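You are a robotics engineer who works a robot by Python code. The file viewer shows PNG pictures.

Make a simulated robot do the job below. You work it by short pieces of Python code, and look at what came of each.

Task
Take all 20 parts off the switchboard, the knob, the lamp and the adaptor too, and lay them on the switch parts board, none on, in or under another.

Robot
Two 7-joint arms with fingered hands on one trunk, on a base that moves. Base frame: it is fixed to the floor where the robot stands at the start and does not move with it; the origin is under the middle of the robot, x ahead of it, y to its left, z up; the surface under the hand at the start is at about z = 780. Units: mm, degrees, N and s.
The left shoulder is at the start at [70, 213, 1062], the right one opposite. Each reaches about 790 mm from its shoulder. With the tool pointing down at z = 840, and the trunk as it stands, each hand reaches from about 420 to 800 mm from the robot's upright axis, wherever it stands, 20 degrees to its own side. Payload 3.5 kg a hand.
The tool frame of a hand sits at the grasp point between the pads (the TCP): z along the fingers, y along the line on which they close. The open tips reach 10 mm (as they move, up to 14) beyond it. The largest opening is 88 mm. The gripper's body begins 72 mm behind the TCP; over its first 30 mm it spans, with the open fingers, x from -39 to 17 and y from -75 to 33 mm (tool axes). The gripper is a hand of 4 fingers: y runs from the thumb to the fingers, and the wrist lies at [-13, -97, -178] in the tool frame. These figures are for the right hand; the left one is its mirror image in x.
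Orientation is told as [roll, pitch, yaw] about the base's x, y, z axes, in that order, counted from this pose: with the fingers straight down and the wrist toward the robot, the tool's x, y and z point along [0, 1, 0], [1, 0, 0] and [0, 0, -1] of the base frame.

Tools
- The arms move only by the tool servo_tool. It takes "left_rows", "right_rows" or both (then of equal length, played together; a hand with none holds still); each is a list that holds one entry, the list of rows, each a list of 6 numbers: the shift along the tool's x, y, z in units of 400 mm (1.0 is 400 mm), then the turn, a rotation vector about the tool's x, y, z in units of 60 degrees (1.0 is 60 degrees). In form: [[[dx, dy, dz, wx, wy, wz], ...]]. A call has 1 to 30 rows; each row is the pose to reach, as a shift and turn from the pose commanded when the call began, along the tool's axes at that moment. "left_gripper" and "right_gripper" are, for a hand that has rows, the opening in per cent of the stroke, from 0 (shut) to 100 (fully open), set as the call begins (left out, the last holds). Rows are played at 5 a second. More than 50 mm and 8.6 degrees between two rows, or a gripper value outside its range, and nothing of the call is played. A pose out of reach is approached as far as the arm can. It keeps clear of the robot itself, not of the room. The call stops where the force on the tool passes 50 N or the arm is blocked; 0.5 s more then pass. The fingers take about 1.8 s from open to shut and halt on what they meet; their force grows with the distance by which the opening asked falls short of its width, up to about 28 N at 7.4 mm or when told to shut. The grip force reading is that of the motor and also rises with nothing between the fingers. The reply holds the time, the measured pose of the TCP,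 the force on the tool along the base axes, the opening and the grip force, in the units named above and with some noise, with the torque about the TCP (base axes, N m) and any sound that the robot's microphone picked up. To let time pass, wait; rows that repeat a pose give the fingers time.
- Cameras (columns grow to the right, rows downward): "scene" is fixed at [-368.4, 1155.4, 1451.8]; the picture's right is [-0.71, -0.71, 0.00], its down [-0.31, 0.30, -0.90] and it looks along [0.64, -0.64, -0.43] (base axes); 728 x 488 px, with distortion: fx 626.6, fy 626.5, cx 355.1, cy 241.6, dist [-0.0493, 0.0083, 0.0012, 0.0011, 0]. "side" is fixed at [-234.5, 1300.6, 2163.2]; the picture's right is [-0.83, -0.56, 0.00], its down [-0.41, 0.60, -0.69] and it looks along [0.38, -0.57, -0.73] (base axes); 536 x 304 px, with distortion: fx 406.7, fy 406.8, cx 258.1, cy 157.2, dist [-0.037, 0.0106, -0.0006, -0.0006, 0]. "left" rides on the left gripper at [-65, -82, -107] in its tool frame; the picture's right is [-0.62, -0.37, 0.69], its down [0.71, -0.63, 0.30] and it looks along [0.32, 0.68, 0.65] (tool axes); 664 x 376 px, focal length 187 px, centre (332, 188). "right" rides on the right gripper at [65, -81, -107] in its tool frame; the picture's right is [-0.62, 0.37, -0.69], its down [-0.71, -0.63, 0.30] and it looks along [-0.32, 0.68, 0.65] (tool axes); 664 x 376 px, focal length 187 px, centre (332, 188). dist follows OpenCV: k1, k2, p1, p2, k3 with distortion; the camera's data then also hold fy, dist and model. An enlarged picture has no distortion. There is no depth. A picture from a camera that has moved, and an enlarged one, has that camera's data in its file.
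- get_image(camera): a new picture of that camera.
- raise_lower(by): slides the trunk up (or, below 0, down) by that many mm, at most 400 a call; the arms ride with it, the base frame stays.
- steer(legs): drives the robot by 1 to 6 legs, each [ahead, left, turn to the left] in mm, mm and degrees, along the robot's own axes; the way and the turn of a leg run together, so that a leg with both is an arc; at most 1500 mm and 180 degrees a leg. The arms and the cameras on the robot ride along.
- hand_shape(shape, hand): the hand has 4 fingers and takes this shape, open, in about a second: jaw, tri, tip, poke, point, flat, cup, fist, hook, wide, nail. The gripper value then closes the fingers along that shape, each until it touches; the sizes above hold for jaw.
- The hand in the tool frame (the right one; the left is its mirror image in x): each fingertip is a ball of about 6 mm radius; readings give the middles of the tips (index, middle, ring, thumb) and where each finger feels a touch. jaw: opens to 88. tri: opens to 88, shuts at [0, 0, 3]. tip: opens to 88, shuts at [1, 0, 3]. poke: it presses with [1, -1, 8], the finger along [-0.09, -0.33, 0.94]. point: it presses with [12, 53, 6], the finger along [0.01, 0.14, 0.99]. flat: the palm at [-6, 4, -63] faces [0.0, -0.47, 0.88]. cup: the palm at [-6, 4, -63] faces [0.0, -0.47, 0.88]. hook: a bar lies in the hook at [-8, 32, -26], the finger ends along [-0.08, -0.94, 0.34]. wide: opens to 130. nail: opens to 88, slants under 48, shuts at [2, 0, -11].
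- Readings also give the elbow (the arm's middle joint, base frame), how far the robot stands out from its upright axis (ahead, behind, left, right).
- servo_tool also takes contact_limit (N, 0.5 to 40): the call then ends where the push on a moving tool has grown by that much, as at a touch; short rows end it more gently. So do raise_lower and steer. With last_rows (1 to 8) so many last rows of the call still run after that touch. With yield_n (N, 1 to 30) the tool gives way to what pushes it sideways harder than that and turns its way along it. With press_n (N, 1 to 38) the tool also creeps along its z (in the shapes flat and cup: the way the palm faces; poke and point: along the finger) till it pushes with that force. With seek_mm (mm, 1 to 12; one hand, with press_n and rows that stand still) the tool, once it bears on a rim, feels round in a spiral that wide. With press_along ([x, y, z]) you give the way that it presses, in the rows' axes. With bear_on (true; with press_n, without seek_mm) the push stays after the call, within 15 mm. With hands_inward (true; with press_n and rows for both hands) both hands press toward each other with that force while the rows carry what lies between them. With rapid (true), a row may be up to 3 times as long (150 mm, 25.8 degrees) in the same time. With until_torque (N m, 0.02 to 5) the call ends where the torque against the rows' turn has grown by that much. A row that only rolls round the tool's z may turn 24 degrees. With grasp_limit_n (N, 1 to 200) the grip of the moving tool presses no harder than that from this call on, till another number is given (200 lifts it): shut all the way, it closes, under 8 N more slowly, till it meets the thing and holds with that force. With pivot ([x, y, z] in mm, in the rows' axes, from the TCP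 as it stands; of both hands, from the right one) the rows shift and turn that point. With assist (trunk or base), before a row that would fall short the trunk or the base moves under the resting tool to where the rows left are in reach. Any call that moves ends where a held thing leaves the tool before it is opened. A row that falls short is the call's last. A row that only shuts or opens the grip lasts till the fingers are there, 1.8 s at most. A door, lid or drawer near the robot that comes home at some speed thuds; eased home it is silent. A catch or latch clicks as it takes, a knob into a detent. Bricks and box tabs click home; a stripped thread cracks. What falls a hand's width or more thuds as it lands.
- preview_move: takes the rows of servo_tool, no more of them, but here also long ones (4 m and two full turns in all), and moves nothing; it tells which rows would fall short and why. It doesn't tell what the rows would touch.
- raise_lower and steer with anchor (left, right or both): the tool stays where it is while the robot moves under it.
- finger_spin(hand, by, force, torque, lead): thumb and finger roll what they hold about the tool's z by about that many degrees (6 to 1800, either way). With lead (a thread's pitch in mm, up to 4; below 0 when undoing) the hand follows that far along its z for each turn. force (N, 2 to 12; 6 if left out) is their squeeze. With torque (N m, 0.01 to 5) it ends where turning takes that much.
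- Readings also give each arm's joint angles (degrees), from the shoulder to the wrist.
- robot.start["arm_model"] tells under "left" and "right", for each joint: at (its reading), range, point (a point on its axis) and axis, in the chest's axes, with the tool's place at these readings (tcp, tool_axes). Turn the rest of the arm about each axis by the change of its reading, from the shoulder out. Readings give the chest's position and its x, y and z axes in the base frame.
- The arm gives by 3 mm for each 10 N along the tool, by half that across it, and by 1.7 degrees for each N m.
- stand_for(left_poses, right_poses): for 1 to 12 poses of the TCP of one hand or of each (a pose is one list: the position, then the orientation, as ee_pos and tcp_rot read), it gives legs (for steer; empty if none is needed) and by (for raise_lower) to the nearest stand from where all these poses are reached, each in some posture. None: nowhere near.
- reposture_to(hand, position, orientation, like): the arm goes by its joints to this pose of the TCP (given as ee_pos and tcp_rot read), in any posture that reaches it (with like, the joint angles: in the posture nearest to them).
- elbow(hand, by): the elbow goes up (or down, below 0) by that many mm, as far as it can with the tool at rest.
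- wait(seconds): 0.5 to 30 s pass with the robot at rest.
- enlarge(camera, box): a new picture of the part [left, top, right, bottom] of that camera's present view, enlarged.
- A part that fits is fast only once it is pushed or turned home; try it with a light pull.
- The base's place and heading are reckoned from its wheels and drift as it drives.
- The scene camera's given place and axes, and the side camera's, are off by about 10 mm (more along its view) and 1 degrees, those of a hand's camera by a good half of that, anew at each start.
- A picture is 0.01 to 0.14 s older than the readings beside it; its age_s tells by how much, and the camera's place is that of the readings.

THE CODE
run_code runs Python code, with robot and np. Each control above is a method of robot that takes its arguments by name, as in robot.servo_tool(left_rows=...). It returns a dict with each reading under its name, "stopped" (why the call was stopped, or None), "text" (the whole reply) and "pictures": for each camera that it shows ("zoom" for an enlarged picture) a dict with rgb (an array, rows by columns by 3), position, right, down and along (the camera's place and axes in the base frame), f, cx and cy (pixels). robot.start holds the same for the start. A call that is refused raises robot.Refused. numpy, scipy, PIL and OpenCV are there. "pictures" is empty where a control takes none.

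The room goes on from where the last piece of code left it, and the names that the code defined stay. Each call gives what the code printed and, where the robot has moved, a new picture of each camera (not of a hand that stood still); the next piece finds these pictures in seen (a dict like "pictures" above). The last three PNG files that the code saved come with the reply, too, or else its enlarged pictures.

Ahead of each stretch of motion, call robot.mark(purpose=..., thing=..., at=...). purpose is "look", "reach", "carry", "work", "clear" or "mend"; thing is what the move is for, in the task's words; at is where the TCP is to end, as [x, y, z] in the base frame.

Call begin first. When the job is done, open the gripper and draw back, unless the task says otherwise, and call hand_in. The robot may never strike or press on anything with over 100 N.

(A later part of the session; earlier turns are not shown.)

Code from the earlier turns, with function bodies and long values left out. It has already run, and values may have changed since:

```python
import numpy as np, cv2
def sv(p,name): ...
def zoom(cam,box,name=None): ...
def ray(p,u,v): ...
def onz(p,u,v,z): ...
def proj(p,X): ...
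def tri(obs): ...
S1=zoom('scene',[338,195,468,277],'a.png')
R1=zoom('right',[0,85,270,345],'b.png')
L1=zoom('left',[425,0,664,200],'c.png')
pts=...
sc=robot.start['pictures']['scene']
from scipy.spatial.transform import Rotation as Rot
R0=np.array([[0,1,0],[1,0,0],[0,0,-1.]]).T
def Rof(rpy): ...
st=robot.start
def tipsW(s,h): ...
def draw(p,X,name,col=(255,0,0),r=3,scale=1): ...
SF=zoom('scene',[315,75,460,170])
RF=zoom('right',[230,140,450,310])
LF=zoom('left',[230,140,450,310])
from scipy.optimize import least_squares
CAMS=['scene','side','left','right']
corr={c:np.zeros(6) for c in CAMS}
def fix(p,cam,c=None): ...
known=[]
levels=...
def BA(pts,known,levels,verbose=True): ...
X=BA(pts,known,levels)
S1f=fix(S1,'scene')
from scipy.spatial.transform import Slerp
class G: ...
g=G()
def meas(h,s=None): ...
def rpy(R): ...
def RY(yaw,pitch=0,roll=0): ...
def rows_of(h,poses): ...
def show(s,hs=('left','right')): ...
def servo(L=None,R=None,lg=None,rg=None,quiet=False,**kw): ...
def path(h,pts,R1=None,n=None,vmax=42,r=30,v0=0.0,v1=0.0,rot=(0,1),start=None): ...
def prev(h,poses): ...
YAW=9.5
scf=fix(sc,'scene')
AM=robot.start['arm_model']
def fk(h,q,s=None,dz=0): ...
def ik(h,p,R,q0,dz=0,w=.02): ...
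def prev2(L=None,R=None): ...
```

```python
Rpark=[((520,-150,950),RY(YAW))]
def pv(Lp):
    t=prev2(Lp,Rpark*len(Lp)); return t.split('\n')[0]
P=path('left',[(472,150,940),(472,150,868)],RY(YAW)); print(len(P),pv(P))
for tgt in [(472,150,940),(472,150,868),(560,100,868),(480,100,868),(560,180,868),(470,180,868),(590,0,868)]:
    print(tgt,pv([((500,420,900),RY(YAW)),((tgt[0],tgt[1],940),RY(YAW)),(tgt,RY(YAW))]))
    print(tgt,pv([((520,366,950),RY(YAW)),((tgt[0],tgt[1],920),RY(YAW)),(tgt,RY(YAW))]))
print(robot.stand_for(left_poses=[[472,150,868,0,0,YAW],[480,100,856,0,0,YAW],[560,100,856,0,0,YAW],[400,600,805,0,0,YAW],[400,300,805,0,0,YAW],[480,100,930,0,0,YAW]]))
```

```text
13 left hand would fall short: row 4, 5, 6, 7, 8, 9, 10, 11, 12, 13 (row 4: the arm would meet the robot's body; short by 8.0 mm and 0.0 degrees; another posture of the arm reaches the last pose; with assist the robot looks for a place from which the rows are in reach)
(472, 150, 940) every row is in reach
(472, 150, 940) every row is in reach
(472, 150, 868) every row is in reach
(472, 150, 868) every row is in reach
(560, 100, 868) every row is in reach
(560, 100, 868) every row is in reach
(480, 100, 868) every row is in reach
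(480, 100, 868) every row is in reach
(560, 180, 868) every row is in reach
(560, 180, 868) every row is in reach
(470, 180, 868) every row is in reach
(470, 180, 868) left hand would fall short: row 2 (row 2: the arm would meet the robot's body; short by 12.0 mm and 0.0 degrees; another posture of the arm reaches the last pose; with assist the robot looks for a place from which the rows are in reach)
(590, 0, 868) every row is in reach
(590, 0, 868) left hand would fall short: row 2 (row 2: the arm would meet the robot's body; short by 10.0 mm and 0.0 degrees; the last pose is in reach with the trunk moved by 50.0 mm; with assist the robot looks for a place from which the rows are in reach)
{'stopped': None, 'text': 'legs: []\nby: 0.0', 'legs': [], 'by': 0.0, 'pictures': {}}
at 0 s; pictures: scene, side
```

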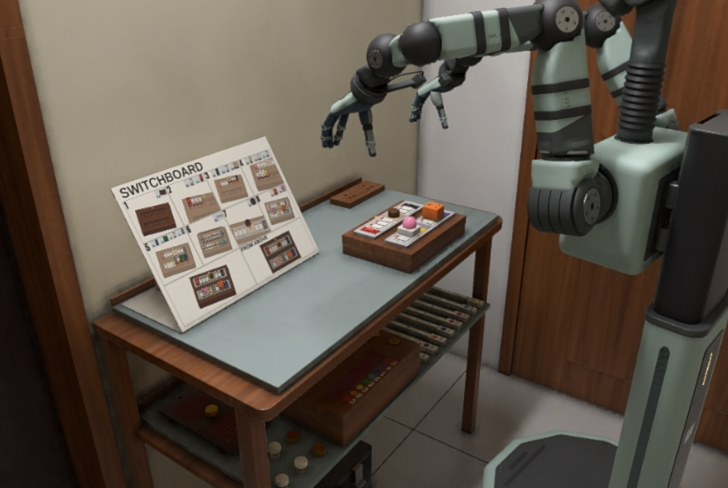

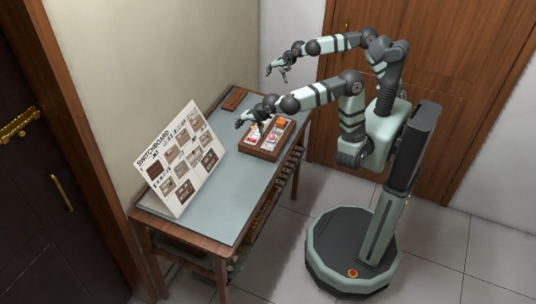

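```python
robot.mark(purpose='reach',thing='the adaptor',at=[492,26,872])
s=robot.hand_shape(shape='tri',hand='right'); g.s=s; print(s['text'])
P=path('right',[(497,27,945)],RY(YAW))
s=servo(R=P,rg=75); print(s['text'])
```

```text
time: 0.9
left_ee_pos: [426.0, 367.5, 1122.8]
left_tcp_rot: [-0.1, 0.0, 0.1]
left_force: [-0.5, -0.1, 0.0]
left_wrist_torque: [-0.03, 0.01, -0.01]
left_finger_gap: 87.5
left_finger_force: 0.1
left_shape: jaw
left_fingertips: [[-4.7, 48.9, 1.8], [9.1, 49.8, 3.2], [23.3, 49.7, 0.0], [0.3, -50.3, 1.5]]
left_joint angles: [169.9, -9.4, -56.3, 106.0, -54.2, -34.0, -4.7]
left_elbow: [136.8, 189.6, 1350.1]
right_ee_pos: [561.3, -29.2, 1072.5]
right_tcp_rot: [-0.1, 0.0, 0.1]
right_force: [-0.4, -0.3, 0.4]
right_wrist_torque: [0.04, 0.05, -0.02]
right_finger_gap: 86.2
right_finger_force: 0.0
right_shape: tri
right_fingertips: [[7.6, 49.1, 2.1], [-6.5, 49.6, 3.3], [-20.8, -6.4, -42.5], [0.1, -49.7, 0.9]]
right_joint angles: [151.0, -0.8, 43.5, 82.6, 45.7, -29.2, -4.9]
right_elbow: [227.7, -190.5, 1307.0]
trunk travel left (down, up): [-625.0, 215.0]
robot x, y, heading: [-1.2, -0.6, -0.1]
stands out: [625.0, 265.0, 418.0, 276.0]
chest position: [3.1, 0.3, 1061.4]
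chest axes: [[1.0, 0.0, -0.0025], [0.0, 1.0, -0.0008], [0.0025, 0.0008, 1.0]]
t 3.4 stopped None
  right [495.0, 25.9, 944.8] [-0.2, 0.0, 9.4] F [-0.2, -0.2, 0.1] T [0.01, -0.01, -0.01] gap 64.9 gf 0.1
   right joints allow a turn about the tool's z of [30.0, -170.0]
time: 3.4
left_ee_pos: [425.9, 367.7, 1122.7]
left_tcp_rot: [-0.1, 0.0, 0.1]
left_force: [0.4, -0.5, 0.7]
left_wrist_torque: [0.03, -0.02, -0.01]
left_finger_gap: 87.5
left_finger_force: 0.2
left_shape: jaw
left_fingertips: [[-4.7, 48.9, 1.8], [9.1, 49.8, 3.2], [23.3, 49.7, 0.0], [0.3, -50.3, 1.5]]
left_joint angles: [169.9, -9.4, -56.3, 106.0, -54.1, -34.0, -4.7]
left_elbow: [136.8, 189.6, 1350.1]
right_ee_pos: [495.0, 25.9, 944.8]
right_tcp_rot: [-0.2, 0.0, 9.4]
right_force: [-0.2, -0.2, 0.1]
right_wrist_torque: [0.01, -0.01, -0.01]
right_finger_gap: 64.9
right_finger_force: 0.1
right_shape: tri
right_fingertips: [[7.2, 41.3, 2.7], [-7.1, 38.3, 2.7], [-20.7, -5.3, -46.2], [0.7, -37.7, 3.0]]
right_joint angles: [145.0, -2.8, 49.2, 105.4, 40.3, -6.1, 7.5]
right_elbow: [256.1, -175.9, 1291.8]
right joints allow a turn about the tool's z of: [30.0, -170.0]
trunk travel left (down, up): [-625.0, 215.0]
robot x, y, heading: [-1.2, -0.6, -0.1]
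stands out: [558.0, 265.0, 418.0, 275.0]
chest position: [3.0, 0.4, 1061.4]
chest axes: [[1.0, 0.0, -0.0025], [0.0, 1.0, -0.0009], [0.0025, 0.0009, 1.0]]
at 3 s; pictures: scene, right, side
```

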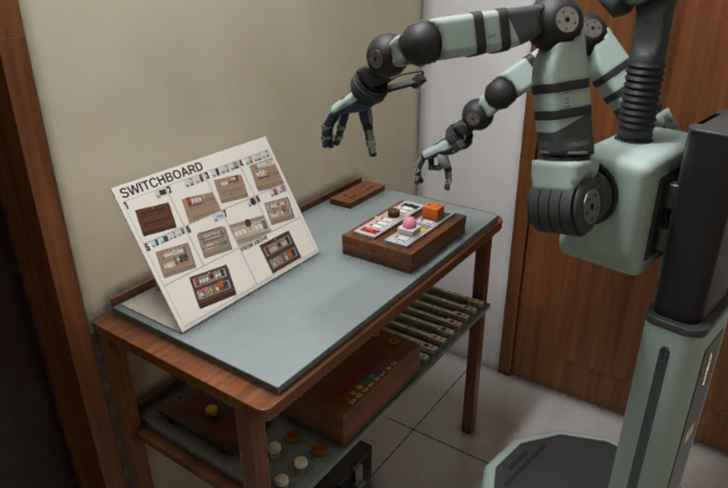

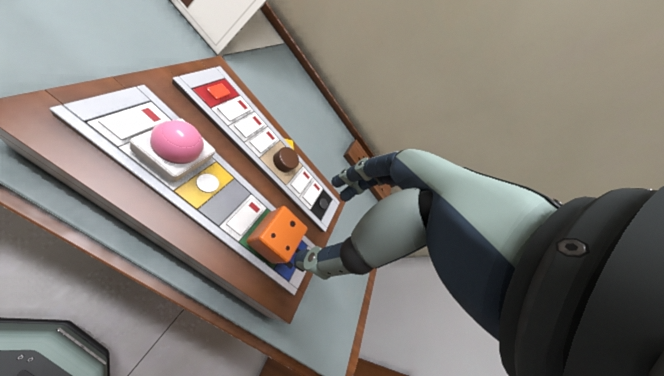

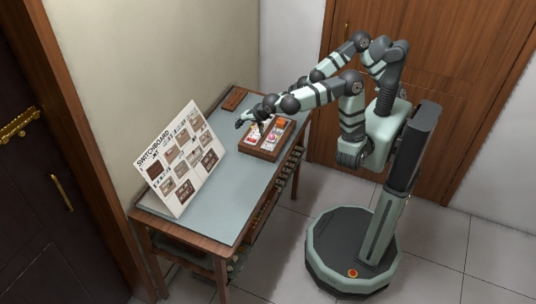

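```python
def zoom(cam,box,name=None):
    z=robot.enlarge(camera=cam,box=[int(round(b)) for b in box])['pictures']['zoom']; z['cam']=cam
    if name: sv(z,name)
    return z
def F(p): return fix(p,p['cam'])
s1=g.s
R2a=zoom('right',[30,50,250,175]); draw(F(R2a),list(X.values()),'a.png',scale=2,r=2)
R2b=zoom('right',[180,135,400,325]); draw(F(R2b),list(X.values())+list(tipsW(s1,'right')),'b.png',scale=2,r=2)
S2=zoom('scene',[380,145,490,228]); draw(F(S2),list(X.values())+list(tipsW(s1,'right')),'c.png',scale=2,r=2)
for p in (R2a,R2b,S2):
    print(p['f'],p['position'])
    print({k:proj(F(p),v)[0].round(1).tolist() for k,v in X.items() if 0<proj(F(p),v)[0][0]<664 and 0<proj(F(p),v)[0][1]<400})
    print(proj(F(p),tipsW(s1,'right')).round(1))
```

```text
561.9 [ 405.4   78.3 1052. ]
{'box far-left top': [573.9, 12.3], 'fr1 far-left': [570.0, 41.8], 'fr1 near-left': [429.6, 80.4], 'fr2 far-left': [343.2, 101.7], 'fr2 near-left': [51.8, 169.4], 'red btn': [567.2, 116.0]}
[[ 924.9  399.1]
 [ 949.7  438.2]
 [1094.1  558.5]
 [ 812.8  648. ]]
369.7 [ 405.4   78.3 1052. ]
{'box far-right top': [444.4, 132.0], 'box near-right top': [334.7, 374.3], 'fr1 far-right': [432.4, 132.4], 'fr1 near-right': [403.6, 190.2], 'fr2 near-right': [341.1, 315.8], 'fr2 far-right': [388.1, 222.8], 'ad hole big': [336.8, 175.6], 'ad hole 2': [298.5, 198.6], 'ad hole 3': [327.3, 224.1], 'knob top': [331.4, 41.3], 'black btn': [401.2, 135.0]}
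[[425.2  94.4]
 [441.6 120.1]
 [536.6 199.2]
 [351.5 258.1]]
3648.5 [-368.4 1155.4 1451.8]
{'box far-right top': [172.6, 323.0], 'fr1 far-right': [192.3, 325.0], 'fr1 near-right': [306.9, 352.1], 'fr2 near-right': [481.9, 393.7], 'fr2 far-right': [360.2, 364.3], 'ad hole big': [332.2, 347.0], 'ad hole 2': [367.0, 364.7], 'ad hole 3': [389.3, 350.7], 'knob top': [122.6, 380.7], 'black btn': [219.9, 348.2]}
[[260.7 219.2]
 [284.4 210.7]
 [398.2 107.7]
 [438.5 252. ]]
at 3 s; pictures: a.png, b.png, c.png
```

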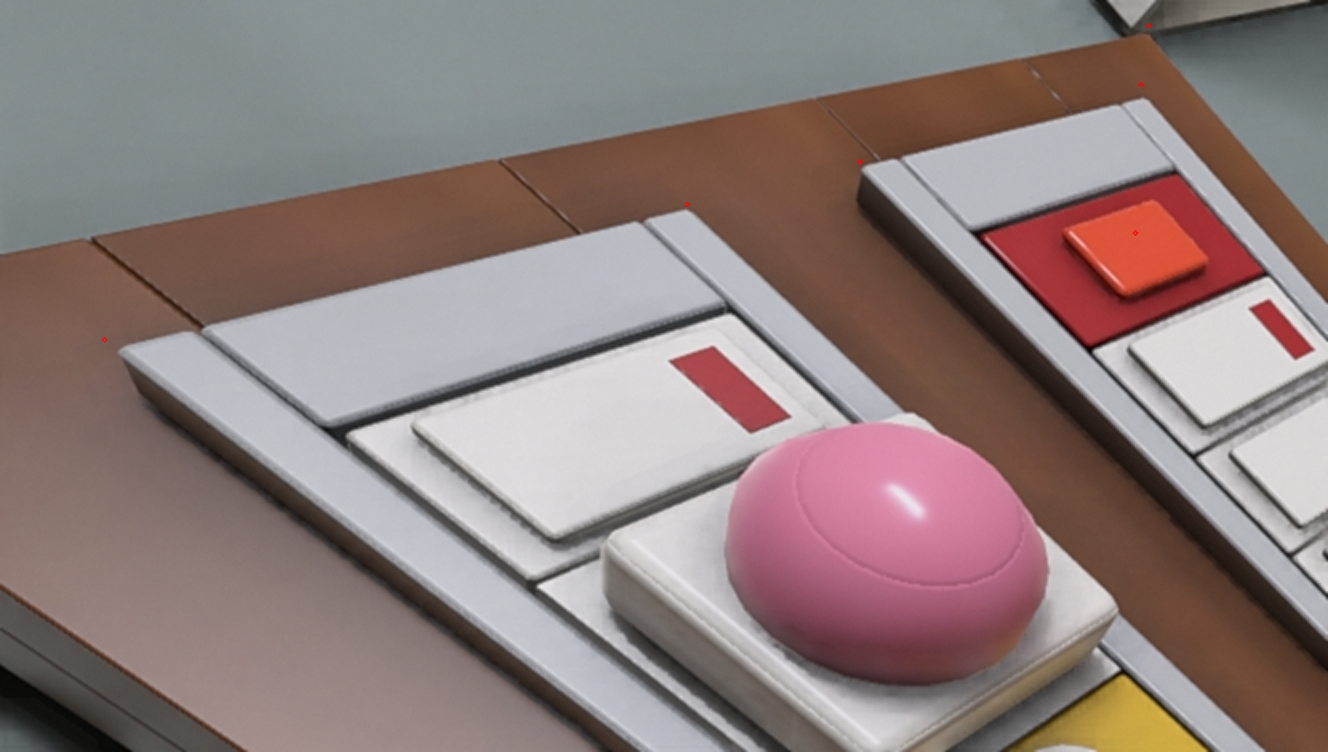

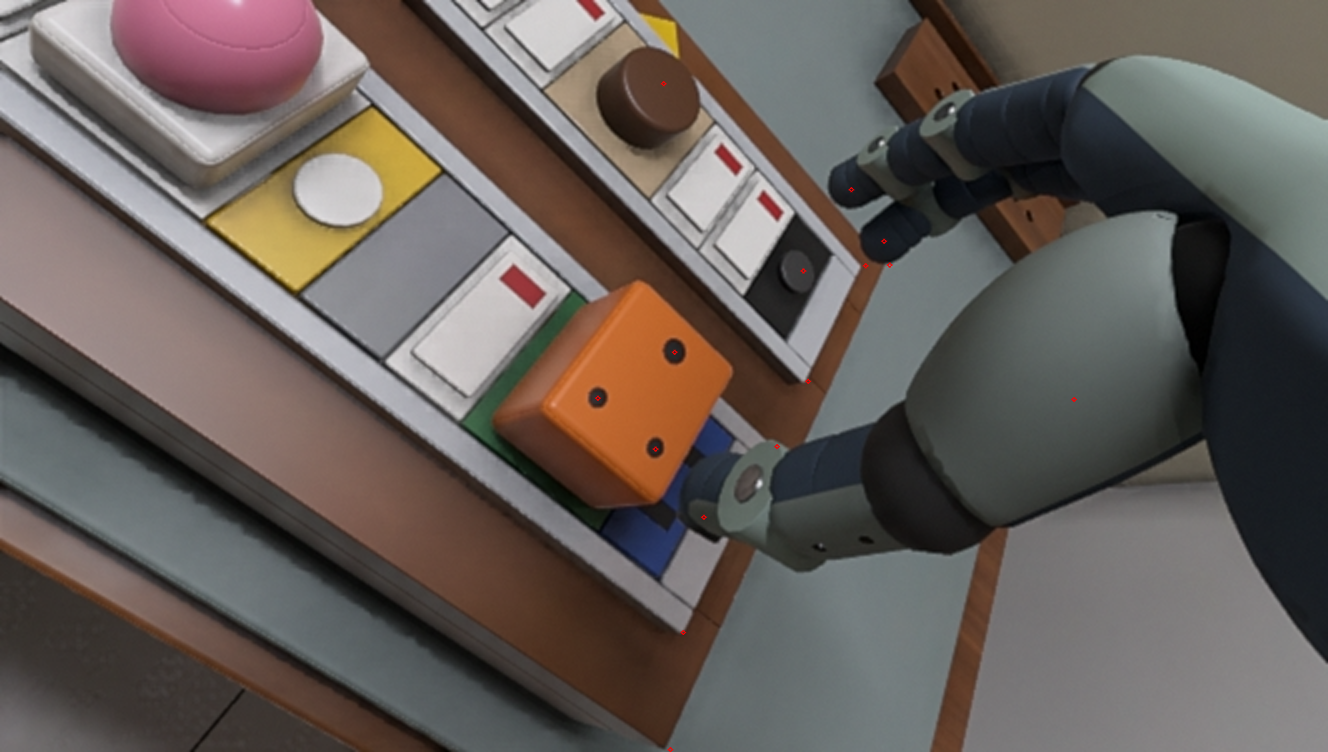

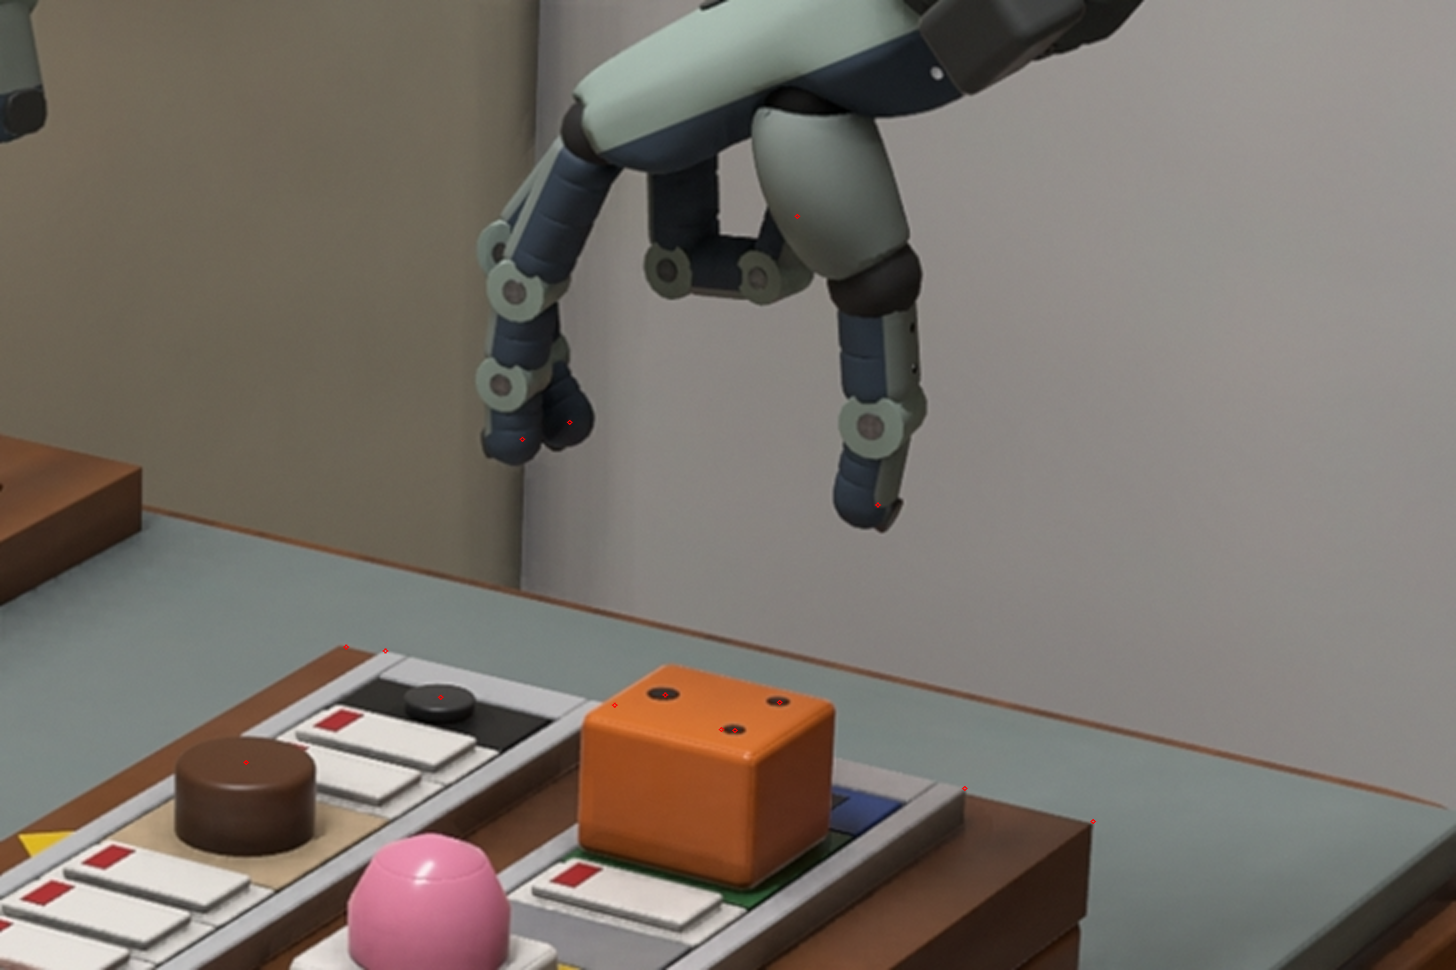

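```python
def h2(u,v): return ((u+.5)/2-.5,(v+.5)/2-.5)
for p,d in ((R2a,{'box far-left top':(1147,33),'fr1 far-left':(1146,97),'fr1 near-left':(861,165),'fr2 far-left':(689,209),'fr2 near-left':(117,349),'red btn':(1136,246)}),
 (R2b,{'box near-right top':(666,749),'fr1 far-right':(861,265),'fr1 near-right':(803,379),'fr2 near-right':(681,633),'ad hole big':(674,351),'ad hole 2':(597,397),'ad hole 3':(655,447),'knob top':(660,90),'black btn':(797,271)}),
 (S2,{'box far-right top':(339,646),'fr1 far-right':(384,652),'fr2 near-right':(965,788),'box near-right top':(1092,823),'ad hole big':(662,693),'ad hole 2':(733,729),'ad hole 3':(778,701),'knob top':(245,760),'black btn':(440,697)})):
    for k,uv in d.items(): pts[k].append((p,*h2(*uv)))
T=tipsW(s1,'right')
for i,uv in ((0,(851,186)),(1,(884,240)),(3,(706,503))): known.append((R2b,T[i],h2(*uv),3))
for i,uv in ((0,(516,439)),(1,(570,420)),(3,(861,503))): known.append((S2,T[i],h2(*uv),3))
X=BA(pts,known,levels)
fr=np.array([X[k] for k in X if k.startswith('fr')]); C=fr.mean(0)
d=(X['fr1 far-left']+X['fr1 near-left']+X['fr2 far-left']+X['fr2 near-left'])/4-C
YAW=np.degrees(np.arctan2(-d[0],d[1])); print(C,YAW)
def B2W(a,b,z): c,s_=np.cos(np.radians(YAW)),np.sin(np.radians(YAW)); return np.array([C[0]+c*a-s_*b,C[1]+s_*a+c*b,z])
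def W2B(p): c,s_=np.cos(np.radians(YAW)),np.sin(np.radians(YAW)); d=np.array(p)-C; return np.array([c*d[0]+s_*d[1],-s_*d[0]+c*d[1],p[2]])
for k in X: print(k,W2B(X[k]).round(1))
zt=C[2]
for nm,p,uvs in (('mod',R2a,[(345,434),(730,312),(533,582),(982,234),(1180,173),(1091,347),(1267,275),(1197,455),(1291,555)]),('mod',R2b,[(207,219),(372,105),(300,291),(443,173),(384,361),(512,234),(462,421),(573,290),(602,528),(660,577),(545,91),(650,199),(716,123),(699,249),(745,296),(787,338),(832,257)])):
    for uv in uvs: print(nm,uv,W2B(onz(F(p),*h2(*uv),zt)).round(1))
za=X['ad hole big'][2]
for uv in [(640,279),(734,371),(657,504),(546,403)]: print('ad',W2B(onz(F(R2b),*h2(*uv),za)).round(1))
for uv in [(667,663),(836,705),(752,757),(582,716)]: print('ad',W2B(onz(F(S2),*h2(*uv),za)).round(1))
```

```text
cost 36.37663654759237 225
scene [ 2.72 -3.8  -9.35  0.33 -0.09  0.62]
side [-0.  0.  0. -0. -0.  0.]
left [-4.14  4.25  3.04 -0.32  0.05  0.23]
right [-0.09  3.61  0.05 -0.3   0.08 -0.04]
box far-left top [595.4 237.7 847.9] [0.4, 0.3, 0.8, 0.2]
box far-right top [639.5 -27.4 847.8] [4.4, 0.8, 0.2, 0.8]
box near-left top [409.3 206.1 847.9] [1.2, 2.3]
box near-right top [454.1 -60.  847.8] [0.6, 0.8, 0.7, 0.4]
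fr1 far-left [576.6 217.7 856.9] [0.4, 1.9, 1.1, 1.1]
fr1 near-left [518.1 207.5 856.9] [0.8, 0.9, 1.9, 0.9]
fr1 far-right [615.6 -14.4 856.8] [1.1, 1.4, 0.5, 0.7, 0.6]
fr1 near-right [557.6 -23.9 857. ] [0.7, 0.5, 0.9]
fr2 far-left [491.8 202.9 857.1] [0.9, 0.4, 0.3]
fr2 near-left [433.4 193.3 856.9] [0.2, 0.8, 0.1]
fr2 near-right [472.6 -38.5 857. ] [0.4, 0.1, 0.4, 0.1]
fr2 far-right [531.7 -29.  857. ] [0.5, 0.5]
ad hole big [503.4  27.8 889.6] [0.6, 0.3, 0.3, 0.5, 0.7]
ad hole 2 [480.4  33.4 889.6] [0.3, 0.1, 0.5, 0.2, 0.3]
ad hole 3 [483.5  14.6 889.5] [0.9, 0.6, 0.5, 0.5, 0.1]
knob top [568.1  85.9 873.3] [0.3, 0.6, 2.9, 2.0, 0.9]
black btn [582.3   5.8 860.7] [0.3, 1.1, 0.3, 0.9, 0.2]
red btn [551.  187.5 859.9] [0.6, 2.2, 0.3, 1.5]
[[-0.7, -1.7], [0.4, -1.0], [1.9, -0.2], [-0.1, -0.9], [0.3, 0.5], [-0.2, 0.3], [0.7, 1.7], [-2.1, -0.0], [-1.1, -0.1], [-0.7, 0.2], [-1.3, 2.3], [1.2, -7.5], [-1.1, 2.5], [-0.6, 0.7], [1.2, 2.7], [-0.6, -2.7], [-0.8, 1.0], [-1.2, -0.5], [-0.5, 3.2], [1.8, -1.5], [-1.6, -0.4], [6.1, -0.6]]
[524.68415015  89.44906742 856.93335824] 9.644486809793797
box far-left top [ 94.5 134.3 847.9]
box far-right top [  93.7 -134.4  847.8]
box near-left top [-94.2 134.3 847.9]
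box near-right top [ -94.6 -135.5  847.8]
fr1 far-left [ 72.7 117.7 856.9]
fr1 near-left [ 13.3 117.5 856.9]
fr1 far-right [  72.2 -117.6  856.8]
fr1 near-right [  13.5 -117.2  857. ]
fr2 far-left [-13.4 117.3 857.1]
fr2 near-left [-72.6 117.7 856.9]
fr2 near-right [ -72.8 -117.5  857. ]
fr2 far-right [ -13.  -117.9  857. ]
ad hole big [-31.3 -57.2 889.6]
ad hole 2 [-53.  -47.8 889.6]
ad hole 3 [-53.1 -66.9 889.5]
knob top [ 42.2 -10.7 873.3]
black btn [ 42.8 -92.2 860.7]
red btn [ 42.4  92.2 859.9]
mod (345, 434) [-65.2 102.9 856.9]
mod (730, 312) [-20.7 103.  856.9]
mod (533, 582) [-65.2  80.7 856.9]
mod (982, 234) [ 21.  102.8 856.9]
mod (1180, 173) [ 65.6 102.6 856.9]
mod (1091, 347) [ 20.9  80.4 856.9]
mod (1267, 275) [ 64.8  79.9 856.9]
mod (1197, 455) [ 21.   57.2 856.9]
mod (1291, 555) [ 20.4  34.4 856.9]
mod (207, 219) [-64.8  34.2 856.9]
mod (372, 105) [-20.4  34.4 856.9]
mod (300, 291) [-64.6  11.6 856.9]
mod (443, 173) [-21.   11.4 856.9]
mod (384, 361) [-65.3 -11.7 856.9]
mod (512, 234) [-20.5 -11.9 856.9]
mod (462, 421) [-65.1 -34.5 856.9]
mod (573, 290) [-20.4 -34.5 856.9]
mod (602, 528) [-64.5 -81.  856.9]
mod (660, 577) [ -65.1 -103.5  856.9]
mod (545, 91) [ 20.7  10.7 856.9]
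mod (650, 199) [ 20.6 -34.5 856.9]
mod (716, 123) [ 65.1 -34.9 856.9]
mod (699, 249) [ 20.7 -57.6 856.9]
mod (745, 296) [ 20.8 -80.8 856.9]
mod (787, 338) [  21.1 -103.1  856.9]
mod (832, 257) [  63.7 -103.7  856.9]
ad [-22.9 -38.8 889.6]
ad [-23.2 -75.  889.6]
ad [-62.8 -75.  889.6]
ad [-61.3 -39.1 889.6]
ad [-23.5 -72.9 889.6]
ad [-64.3 -71.5 889.6]
ad [-63.5 -36.6 889.6]
ad [-23.4 -36.9 889.6]
at 3 s; pictures: none, as the robot has not moved
```

```python
def sync(h): g.cmd[h]=meas(h)
def hold(h,n): return [g.cmd[h]]*n
def arm(h,P,grip=None,**kw):
    return servo(L=P,lg=grip,**kw) if h=='left' else servo(R=P,rg=grip,**kw)
def fingers(h,s=None):
    s=s or g.s; print('  tips',s[h+'_fingertips'],'B',W2B(s[h+'_ee_pos']).round(1),'q',s[h+'_joint angles'])
RB=RY(YAW)
sync('right')
tgt=B2W(-43.3,-57,877)
robot.mark(purpose='reach',thing='the adaptor',at=tgt.round(1).tolist())
s=arm('right',path('right',[tgt],RB,n=5),66); fingers('right')
s=arm('right',hold('right',1),0); fingers('right'); print(s['text'])
```

```text
t 4.8 stopped None
  right [493.0, 27.7, 877.6] [0.2, 0.3, 9.4] F [0.4, 0.0, -0.8] T [-0.01, 0.02, 0.01] gap 57.4 gf 0.1
   right joints allow a turn about the tool's z of [20.0, -190.0]
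  tips [[7.5, 35.3, 3.4], [-6.6, 35.3, 3.1], [-20.7, -5.3, -46.2], [0.1, -35.6, 2.7]] B [-41.6 -55.6 877.6] q [137.2, -6.1, 45.9, 107.3, 38.3, 3.5, 10.5]
t 6.5 stopped None
  right [491.6, 28.8, 877.5] [0.2, 0.3, 9.5] F [0.2, 1.3, -0.1] T [0.01, -0.03, 0.04] gap 32.2 gf 27.8
   left_mean force [-0.05, 0.01, 0.14]
   right_mean force [0.02, 0.12, 0.23]
   right_touch [[6.8, 20.7, 2.8], [-8.5, 21.6, 2.9], None, [0.4, -20.6, 2.2]]
   right joints allow a turn about the tool's z of [20.0, -190.0]
  tips [[7.1, 23.6, 3.3], [-8.6, 24.6, 3.6], [-20.9, -5.8, -49.8], [0.5, -24.0, 2.8]] B [-42.8 -54.2 877.5] q [137.2, -6.1, 45.9, 107.3, 38.3, 3.5, 10.5]
time: 6.5
left_ee_pos: [425.9, 367.9, 1122.7]
left_tcp_rot: [-0.1, 0.0, 0.1]
left_force: [0.4, 0.0, 0.8]
left_mean force: [-0.05, 0.01, 0.14]
left_wrist_torque: [0.02, 0.02, -0.05]
left_finger_gap: 87.5
left_finger_force: 0.0
left_shape: jaw
left_fingertips: [[-4.7, 48.9, 1.8], [9.1, 49.8, 3.2], [23.3, 49.7, 0.0], [0.3, -50.3, 1.5]]
left_joint angles: [169.9, -9.4, -56.3, 106.0, -54.2, -34.0, -4.7]
left_elbow: [138.1, 188.7, 1347.0]
right_ee_pos: [491.6, 28.8, 877.5]
right_tcp_rot: [0.2, 0.3, 9.5]
right_force: [0.2, 1.3, -0.1]
right_mean force: [0.02, 0.12, 0.23]
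right_wrist_torque: [0.01, -0.03, 0.04]
right_finger_gap: 32.2
right_finger_force: 27.8
right_shape: tri
right_fingertips: [[7.1, 23.6, 3.3], [-8.6, 24.6, 3.6], [-20.9, -5.8, -49.8], [0.5, -24.0, 2.8]]
right_touch: [[6.8, 20.7, 2.8], [-8.5, 21.6, 2.9], -, [0.4, -20.6, 2.2]]
right_joint angles: [137.2, -6.1, 45.9, 107.3, 38.3, 3.5, 10.5]
right_elbow: [280.6, -159.7, 1260.7]
right joints allow a turn about the tool's z of: [20.0, -190.0]
trunk travel left (down, up): [-625.0, 215.0]
robot x, y, heading: [-1.2, -0.6, -0.1]
stands out: [548.0, 265.0, 418.0, 271.0]
chest position: [3.1, 0.6, 1061.4]
chest axes: [[1.0, 0.0, -0.0025], [0.0, 1.0, -0.0011], [0.0025, 0.0011, 1.0]]
at 6 s; pictures: scene, right, side
```

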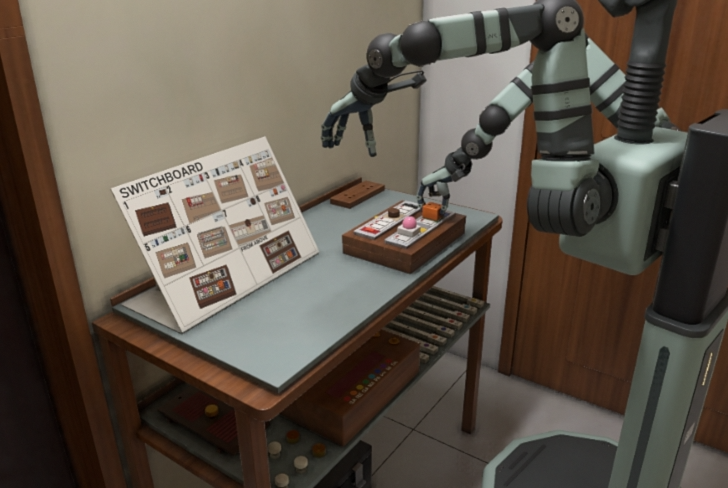

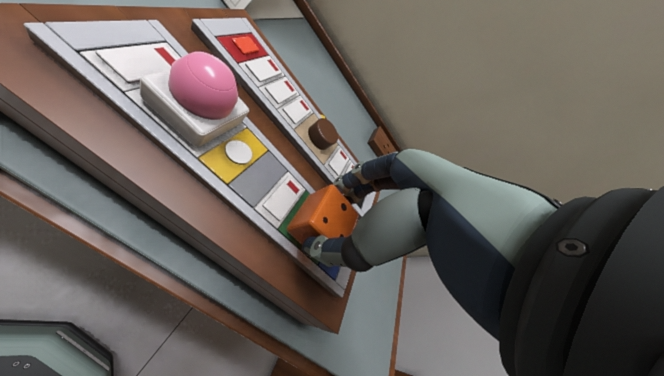

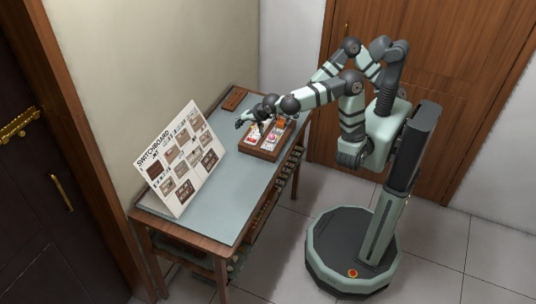

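```python
def up(h,dzs):
    p,R=g.cmd[h]; return [(p+[0,0,d],R) for d in dzs]
tgt=g.cmd['right'][0]+[0,0,45]
robot.mark(purpose='work',thing='the adaptor',at=tgt.round(1).tolist())
s=arm('right',up('right',[2,5,9,14,20,27,35,42,45])); fingers('right')
z=zoom('scene',[390,165,480,235],'a.png'); z=zoom('right',[230,130,420,300],'b.png')
```

```text
t 8.8 stopped None
  right [492.1, 26.1, 923.3] [0.3, 0.3, 9.4] F [0.8, 0.3, -0.7] T [0.01, 0.01, 0.03] gap 30.2 gf 28.2
   right_touch [[6.8, 21.2, 3.0], [-9.1, 21.2, 3.0], None, [-1.1, -21.1, 3.1]]
   right joints allow a turn about the tool's z of [30.0, -180.0]
   heard pop
  tips [[6.8, 22.7, 3.3], [-8.1, 23.2, 2.6], [-21.2, -4.1, -54.8], [-1.3, -24.8, 2.6]] B [-42.7 -57.  923.3] q [143.0, -3.6, 48.1, 106.9, 39.2, -3.1, 9.0]
at 9 s; pictures: scene, right, side, a.png, b.png
```

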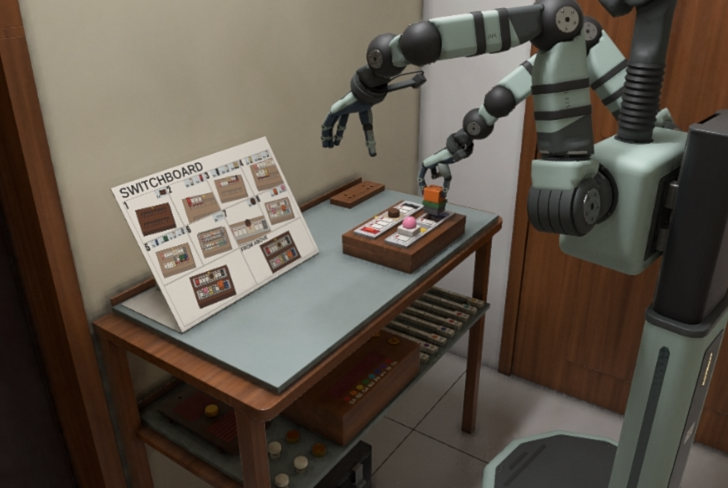

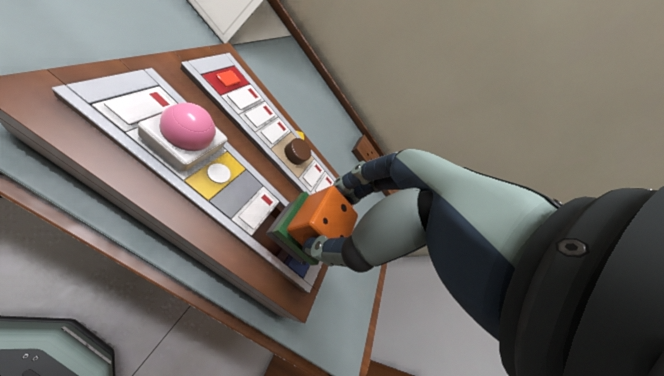

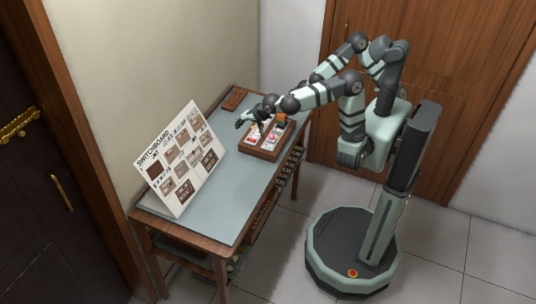

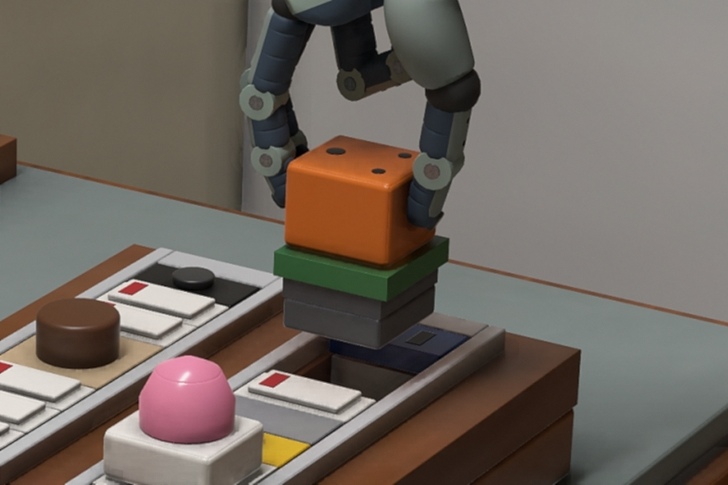

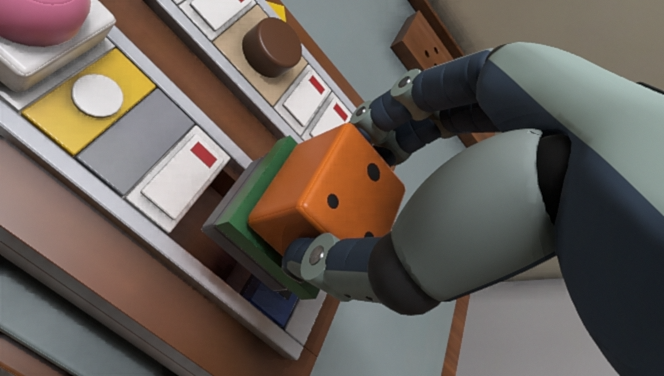

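```python
S3=zoom('scene',[405,175,475,225])
pR,RR=meas('right')
def boxpts(c,hx,hy,z0,z1,R): return [c+R@np.array([sx*hx,sy*hy,z]) for sx in(-1,1) for sy in(-1,1) for z in(z0,z1)]
Rm=RY(YAW); c0=B2W(-43,-57.5,pR[2])
draw(F(S3),boxpts(c0,22.5,22.5,20,29,Rm)+boxpts(c0,20,20,29,47,Rm),'a.png',scale=2,r=3)
def Rroll(yaw,roll): return Rot.from_euler('z',yaw,degrees=True).as_matrix()@Rof([roll,0,0])
def plan_pair(M,yaw,tilt,d=34):
    RRt=Rroll(yaw,tilt); RLt=Rroll(yaw,tilt-90)
    return (M-RRt[:,2]*d,RRt),(M,RLt)
for M,yaw,tilt in (((500,40,960),YAW,45),((520,60,950),YAW,35),((520,40,950),YAW,25),((500,20,950),0,35)):
    M=np.array(M,float);Rp,Lp=plan_pair(M,yaw,tilt)
    for h,(p,R) in(('right',Rp),('left',Lp)):
        q,e=ik(h,p,R,np.array(g.s[h+'_joint angles']));print(h,p.round(),q.round(),round(e,1),fk(h,q)[2][3].round())
    Lpre=(Lp[0]-Lp[1][:,2]*50,Lp[1]); Rpost=(Rp[0]-Rp[1][:,2]*35,Rp[1])
    print(prev2([Lpre,Lp,Lp],[Rp,Rp,Rpost]).split('\n')[:-2])
```

```text
right [504.  16. 984.] [133.  31.  48. 113.  11.   2.   3.] 0.0 [ 276. -349. 1227.]
left [500.  40. 960.] [153. -23. -13. 125. -49.  25.  39.] 0.0 [ 219.  103. 1294.]
['every row is in reach']
right [523.  41. 978.] [134.  20.  49. 106.  18.  -1.   5.] 0.0 [ 288. -295. 1246.]
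left [520.  60. 950.] [143.  -9. -15. 122. -56.  28.  28.] 0.0 [ 269.  171. 1278.]
['every row is in reach']
right [522.  26. 981.] [139.  16.  48. 105.  25.  -5.   4.] 0.0 [ 275. -274. 1268.]
left [520.  40. 950.] [137.  -4. -11. 121. -62.  34.  22.] 0.0 [ 293.  197. 1257.]
['every row is in reach']
right [500.   0. 978.] [141.  25.  47. 118.  24.   8.  15.] 0.0 [ 261. -318. 1264.]
left [500.  20. 950.] [142. -11. -12. 120. -60.  24.  23.] 0.0 [ 272.  164. 1274.]
['every row is in reach']
at 9 s; pictures: scene, side, a.png
```

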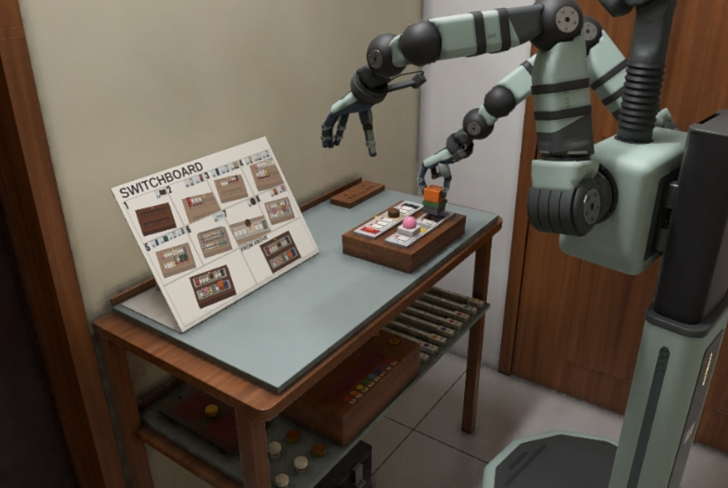

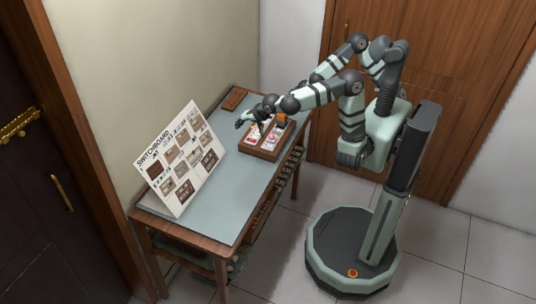

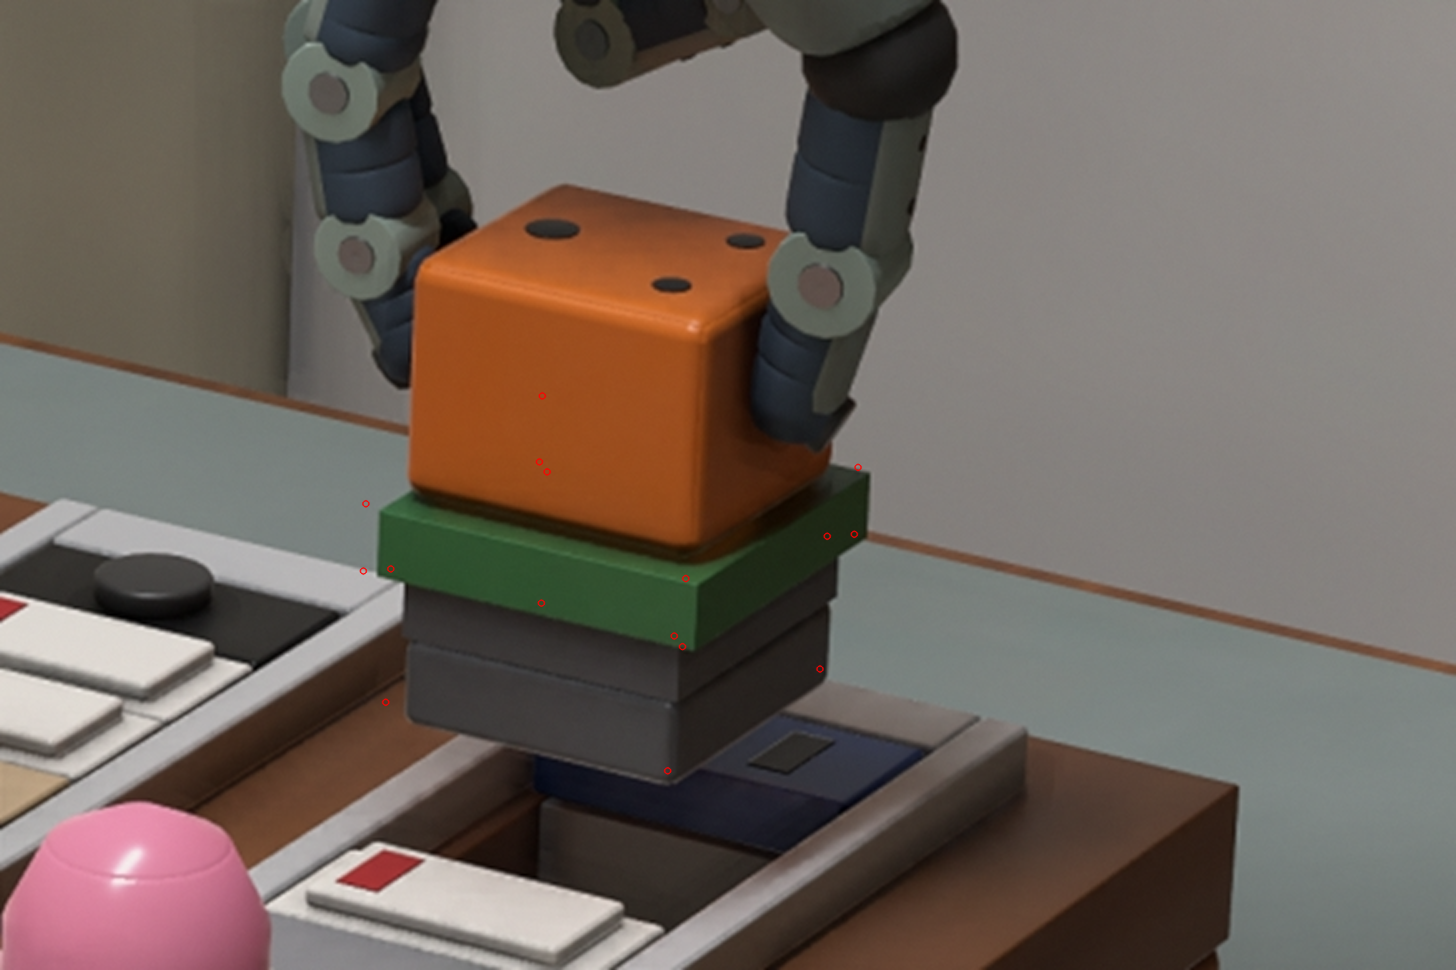

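```python
M=np.array([520,40,950.]); Rp,Lp=plan_pair(M,YAW,35,d=35)
Lpre=Lp[0]-Lp[1][:,2]*45
PL=path('left',[Lp[0]-Lp[1][:,2]*170+[0,30,-30],Lpre],Lp[1],r=90,n=15,rot=(0,.9))
PR=path('right',[Rp[0]],Rp[1],n=10)
t=prev2(PL,PR+[PR[-1]]*5); print(t)
if t.startswith('every'):
    robot.mark(purpose='reach',thing='the green socket on the adaptor',at=Lp[0].round(1).tolist())
    g.s=robot.hand_shape(shape='tri',hand='left')
    s=servo(L=PL,R=PR,lg=72); fingers('left'); fingers('right'); print(g.cmd['left'][0],g.cmd['right'][0])
```

```text
every row is in reach
left fingertips at the last pose, as now bent (base frame): [[562.0, 80.0, 979.0], [561.0, 88.0, 967.0], [560.0, 98.0, 957.0], [463.0, 67.0, 975.0]]
right fingertips at the last pose, as now bent (base frame): [[545.0, 32.0, 981.0], [548.0, 19.0, 972.0], [528.0, -28.0, 1013.0], [499.0, 17.0, 977.0]]
t 13.7 stopped None
  left [513.3, 76.1, 976.1] [-54.5, 0.0, 9.7] F [-0.7, 0.3, -0.2] T [0.0, -0.02, 0.02] gap 64.4 gf 0.1
  right [524.4, 20.5, 980.1] [34.9, 0.1, 9.4] F [-0.2, -1.1, -1.0] T [-0.01, 0.01, 0.0] gap 30.2 gf 28.4
   right_touch [[7.1, 21.0, 2.3], [-8.4, 20.2, 3.3], None, [-0.6, -21.0, 3.0]]
   left joints allow a turn about the tool's z of [200.0, -20.0]
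   right joints allow a turn about the tool's z of [90.0, -160.0]
  tips [[-6.6, 38.8, 2.2], [7.1, 36.5, 2.5], [21.6, -5.9, -47.2], [-0.3, -38.2, 3.4]] B [-13.5 -11.3 976.1] q [147.9, -9.7, -19.4, 124.1, -59.2, 24.0, 27.2]
  tips [[6.8, 22.7, 3.3], [-9.0, 22.4, 2.8], [-21.2, -4.1, -54.8], [0.2, -24.3, 2.6]] B [-11.8 -67.9 980.1] q [135.3, 23.9, 48.9, 107.7, 18.7, -1.4, 3.3]
[513.82437842  76.34084607 975.81093964] [523.36327972  20.20856216 978.67032155]
at 14 s; pictures: scene, right, left, side
```

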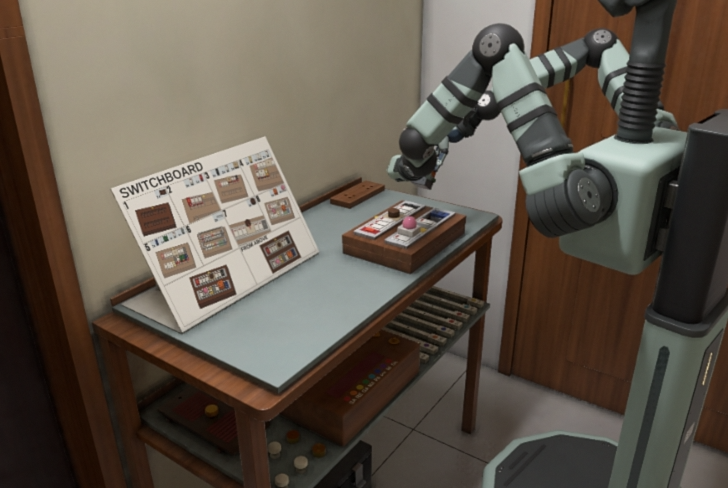

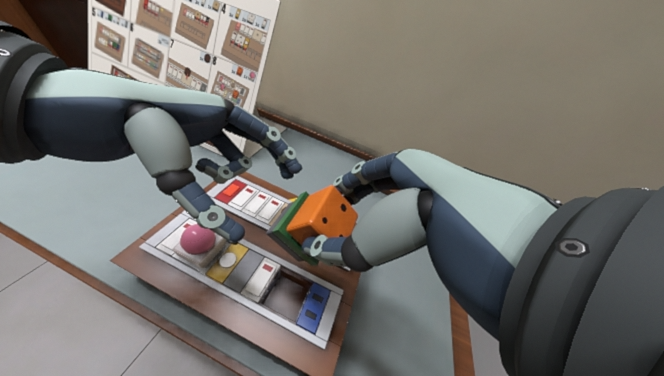

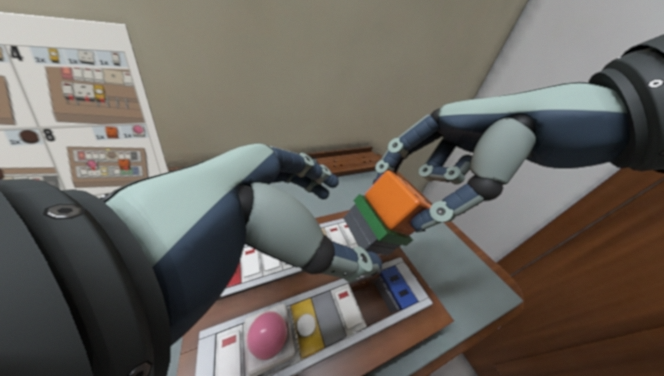

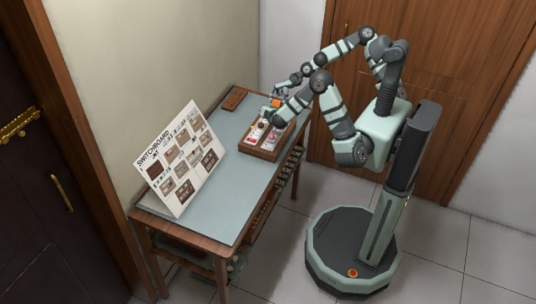

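```python
pR,RR=meas('right')
c0=pR+RR@np.array([-.5,-.7,0])
L2=zoom('left',[290,140,480,290]); draw(F(L2),boxpts(c0,22.5,22.5,20.5,29.5,RR)+boxpts(c0,19.5,19.5,29.5,49,RR)+list(tipsW(g.s,'left')),'a.png',scale=2,r=3)
R3=zoom('right',[170,140,370,290]); draw(F(R3),boxpts(c0,22.5,22.5,20.5,29.5,RR)+boxpts(c0,19.5,19.5,29.5,49,RR)+list(tipsW(g.s,'left')),'b.png',scale=2,r=3)
pL,RL=meas('left'); print('module centre in left tool frame',RL.T@(c0+RR[:,2]*35-pL))
```

```text
module centre in left tool frame [-1.17406188  0.92541445 44.68023531]
at 14 s; pictures: a.png, b.png
```

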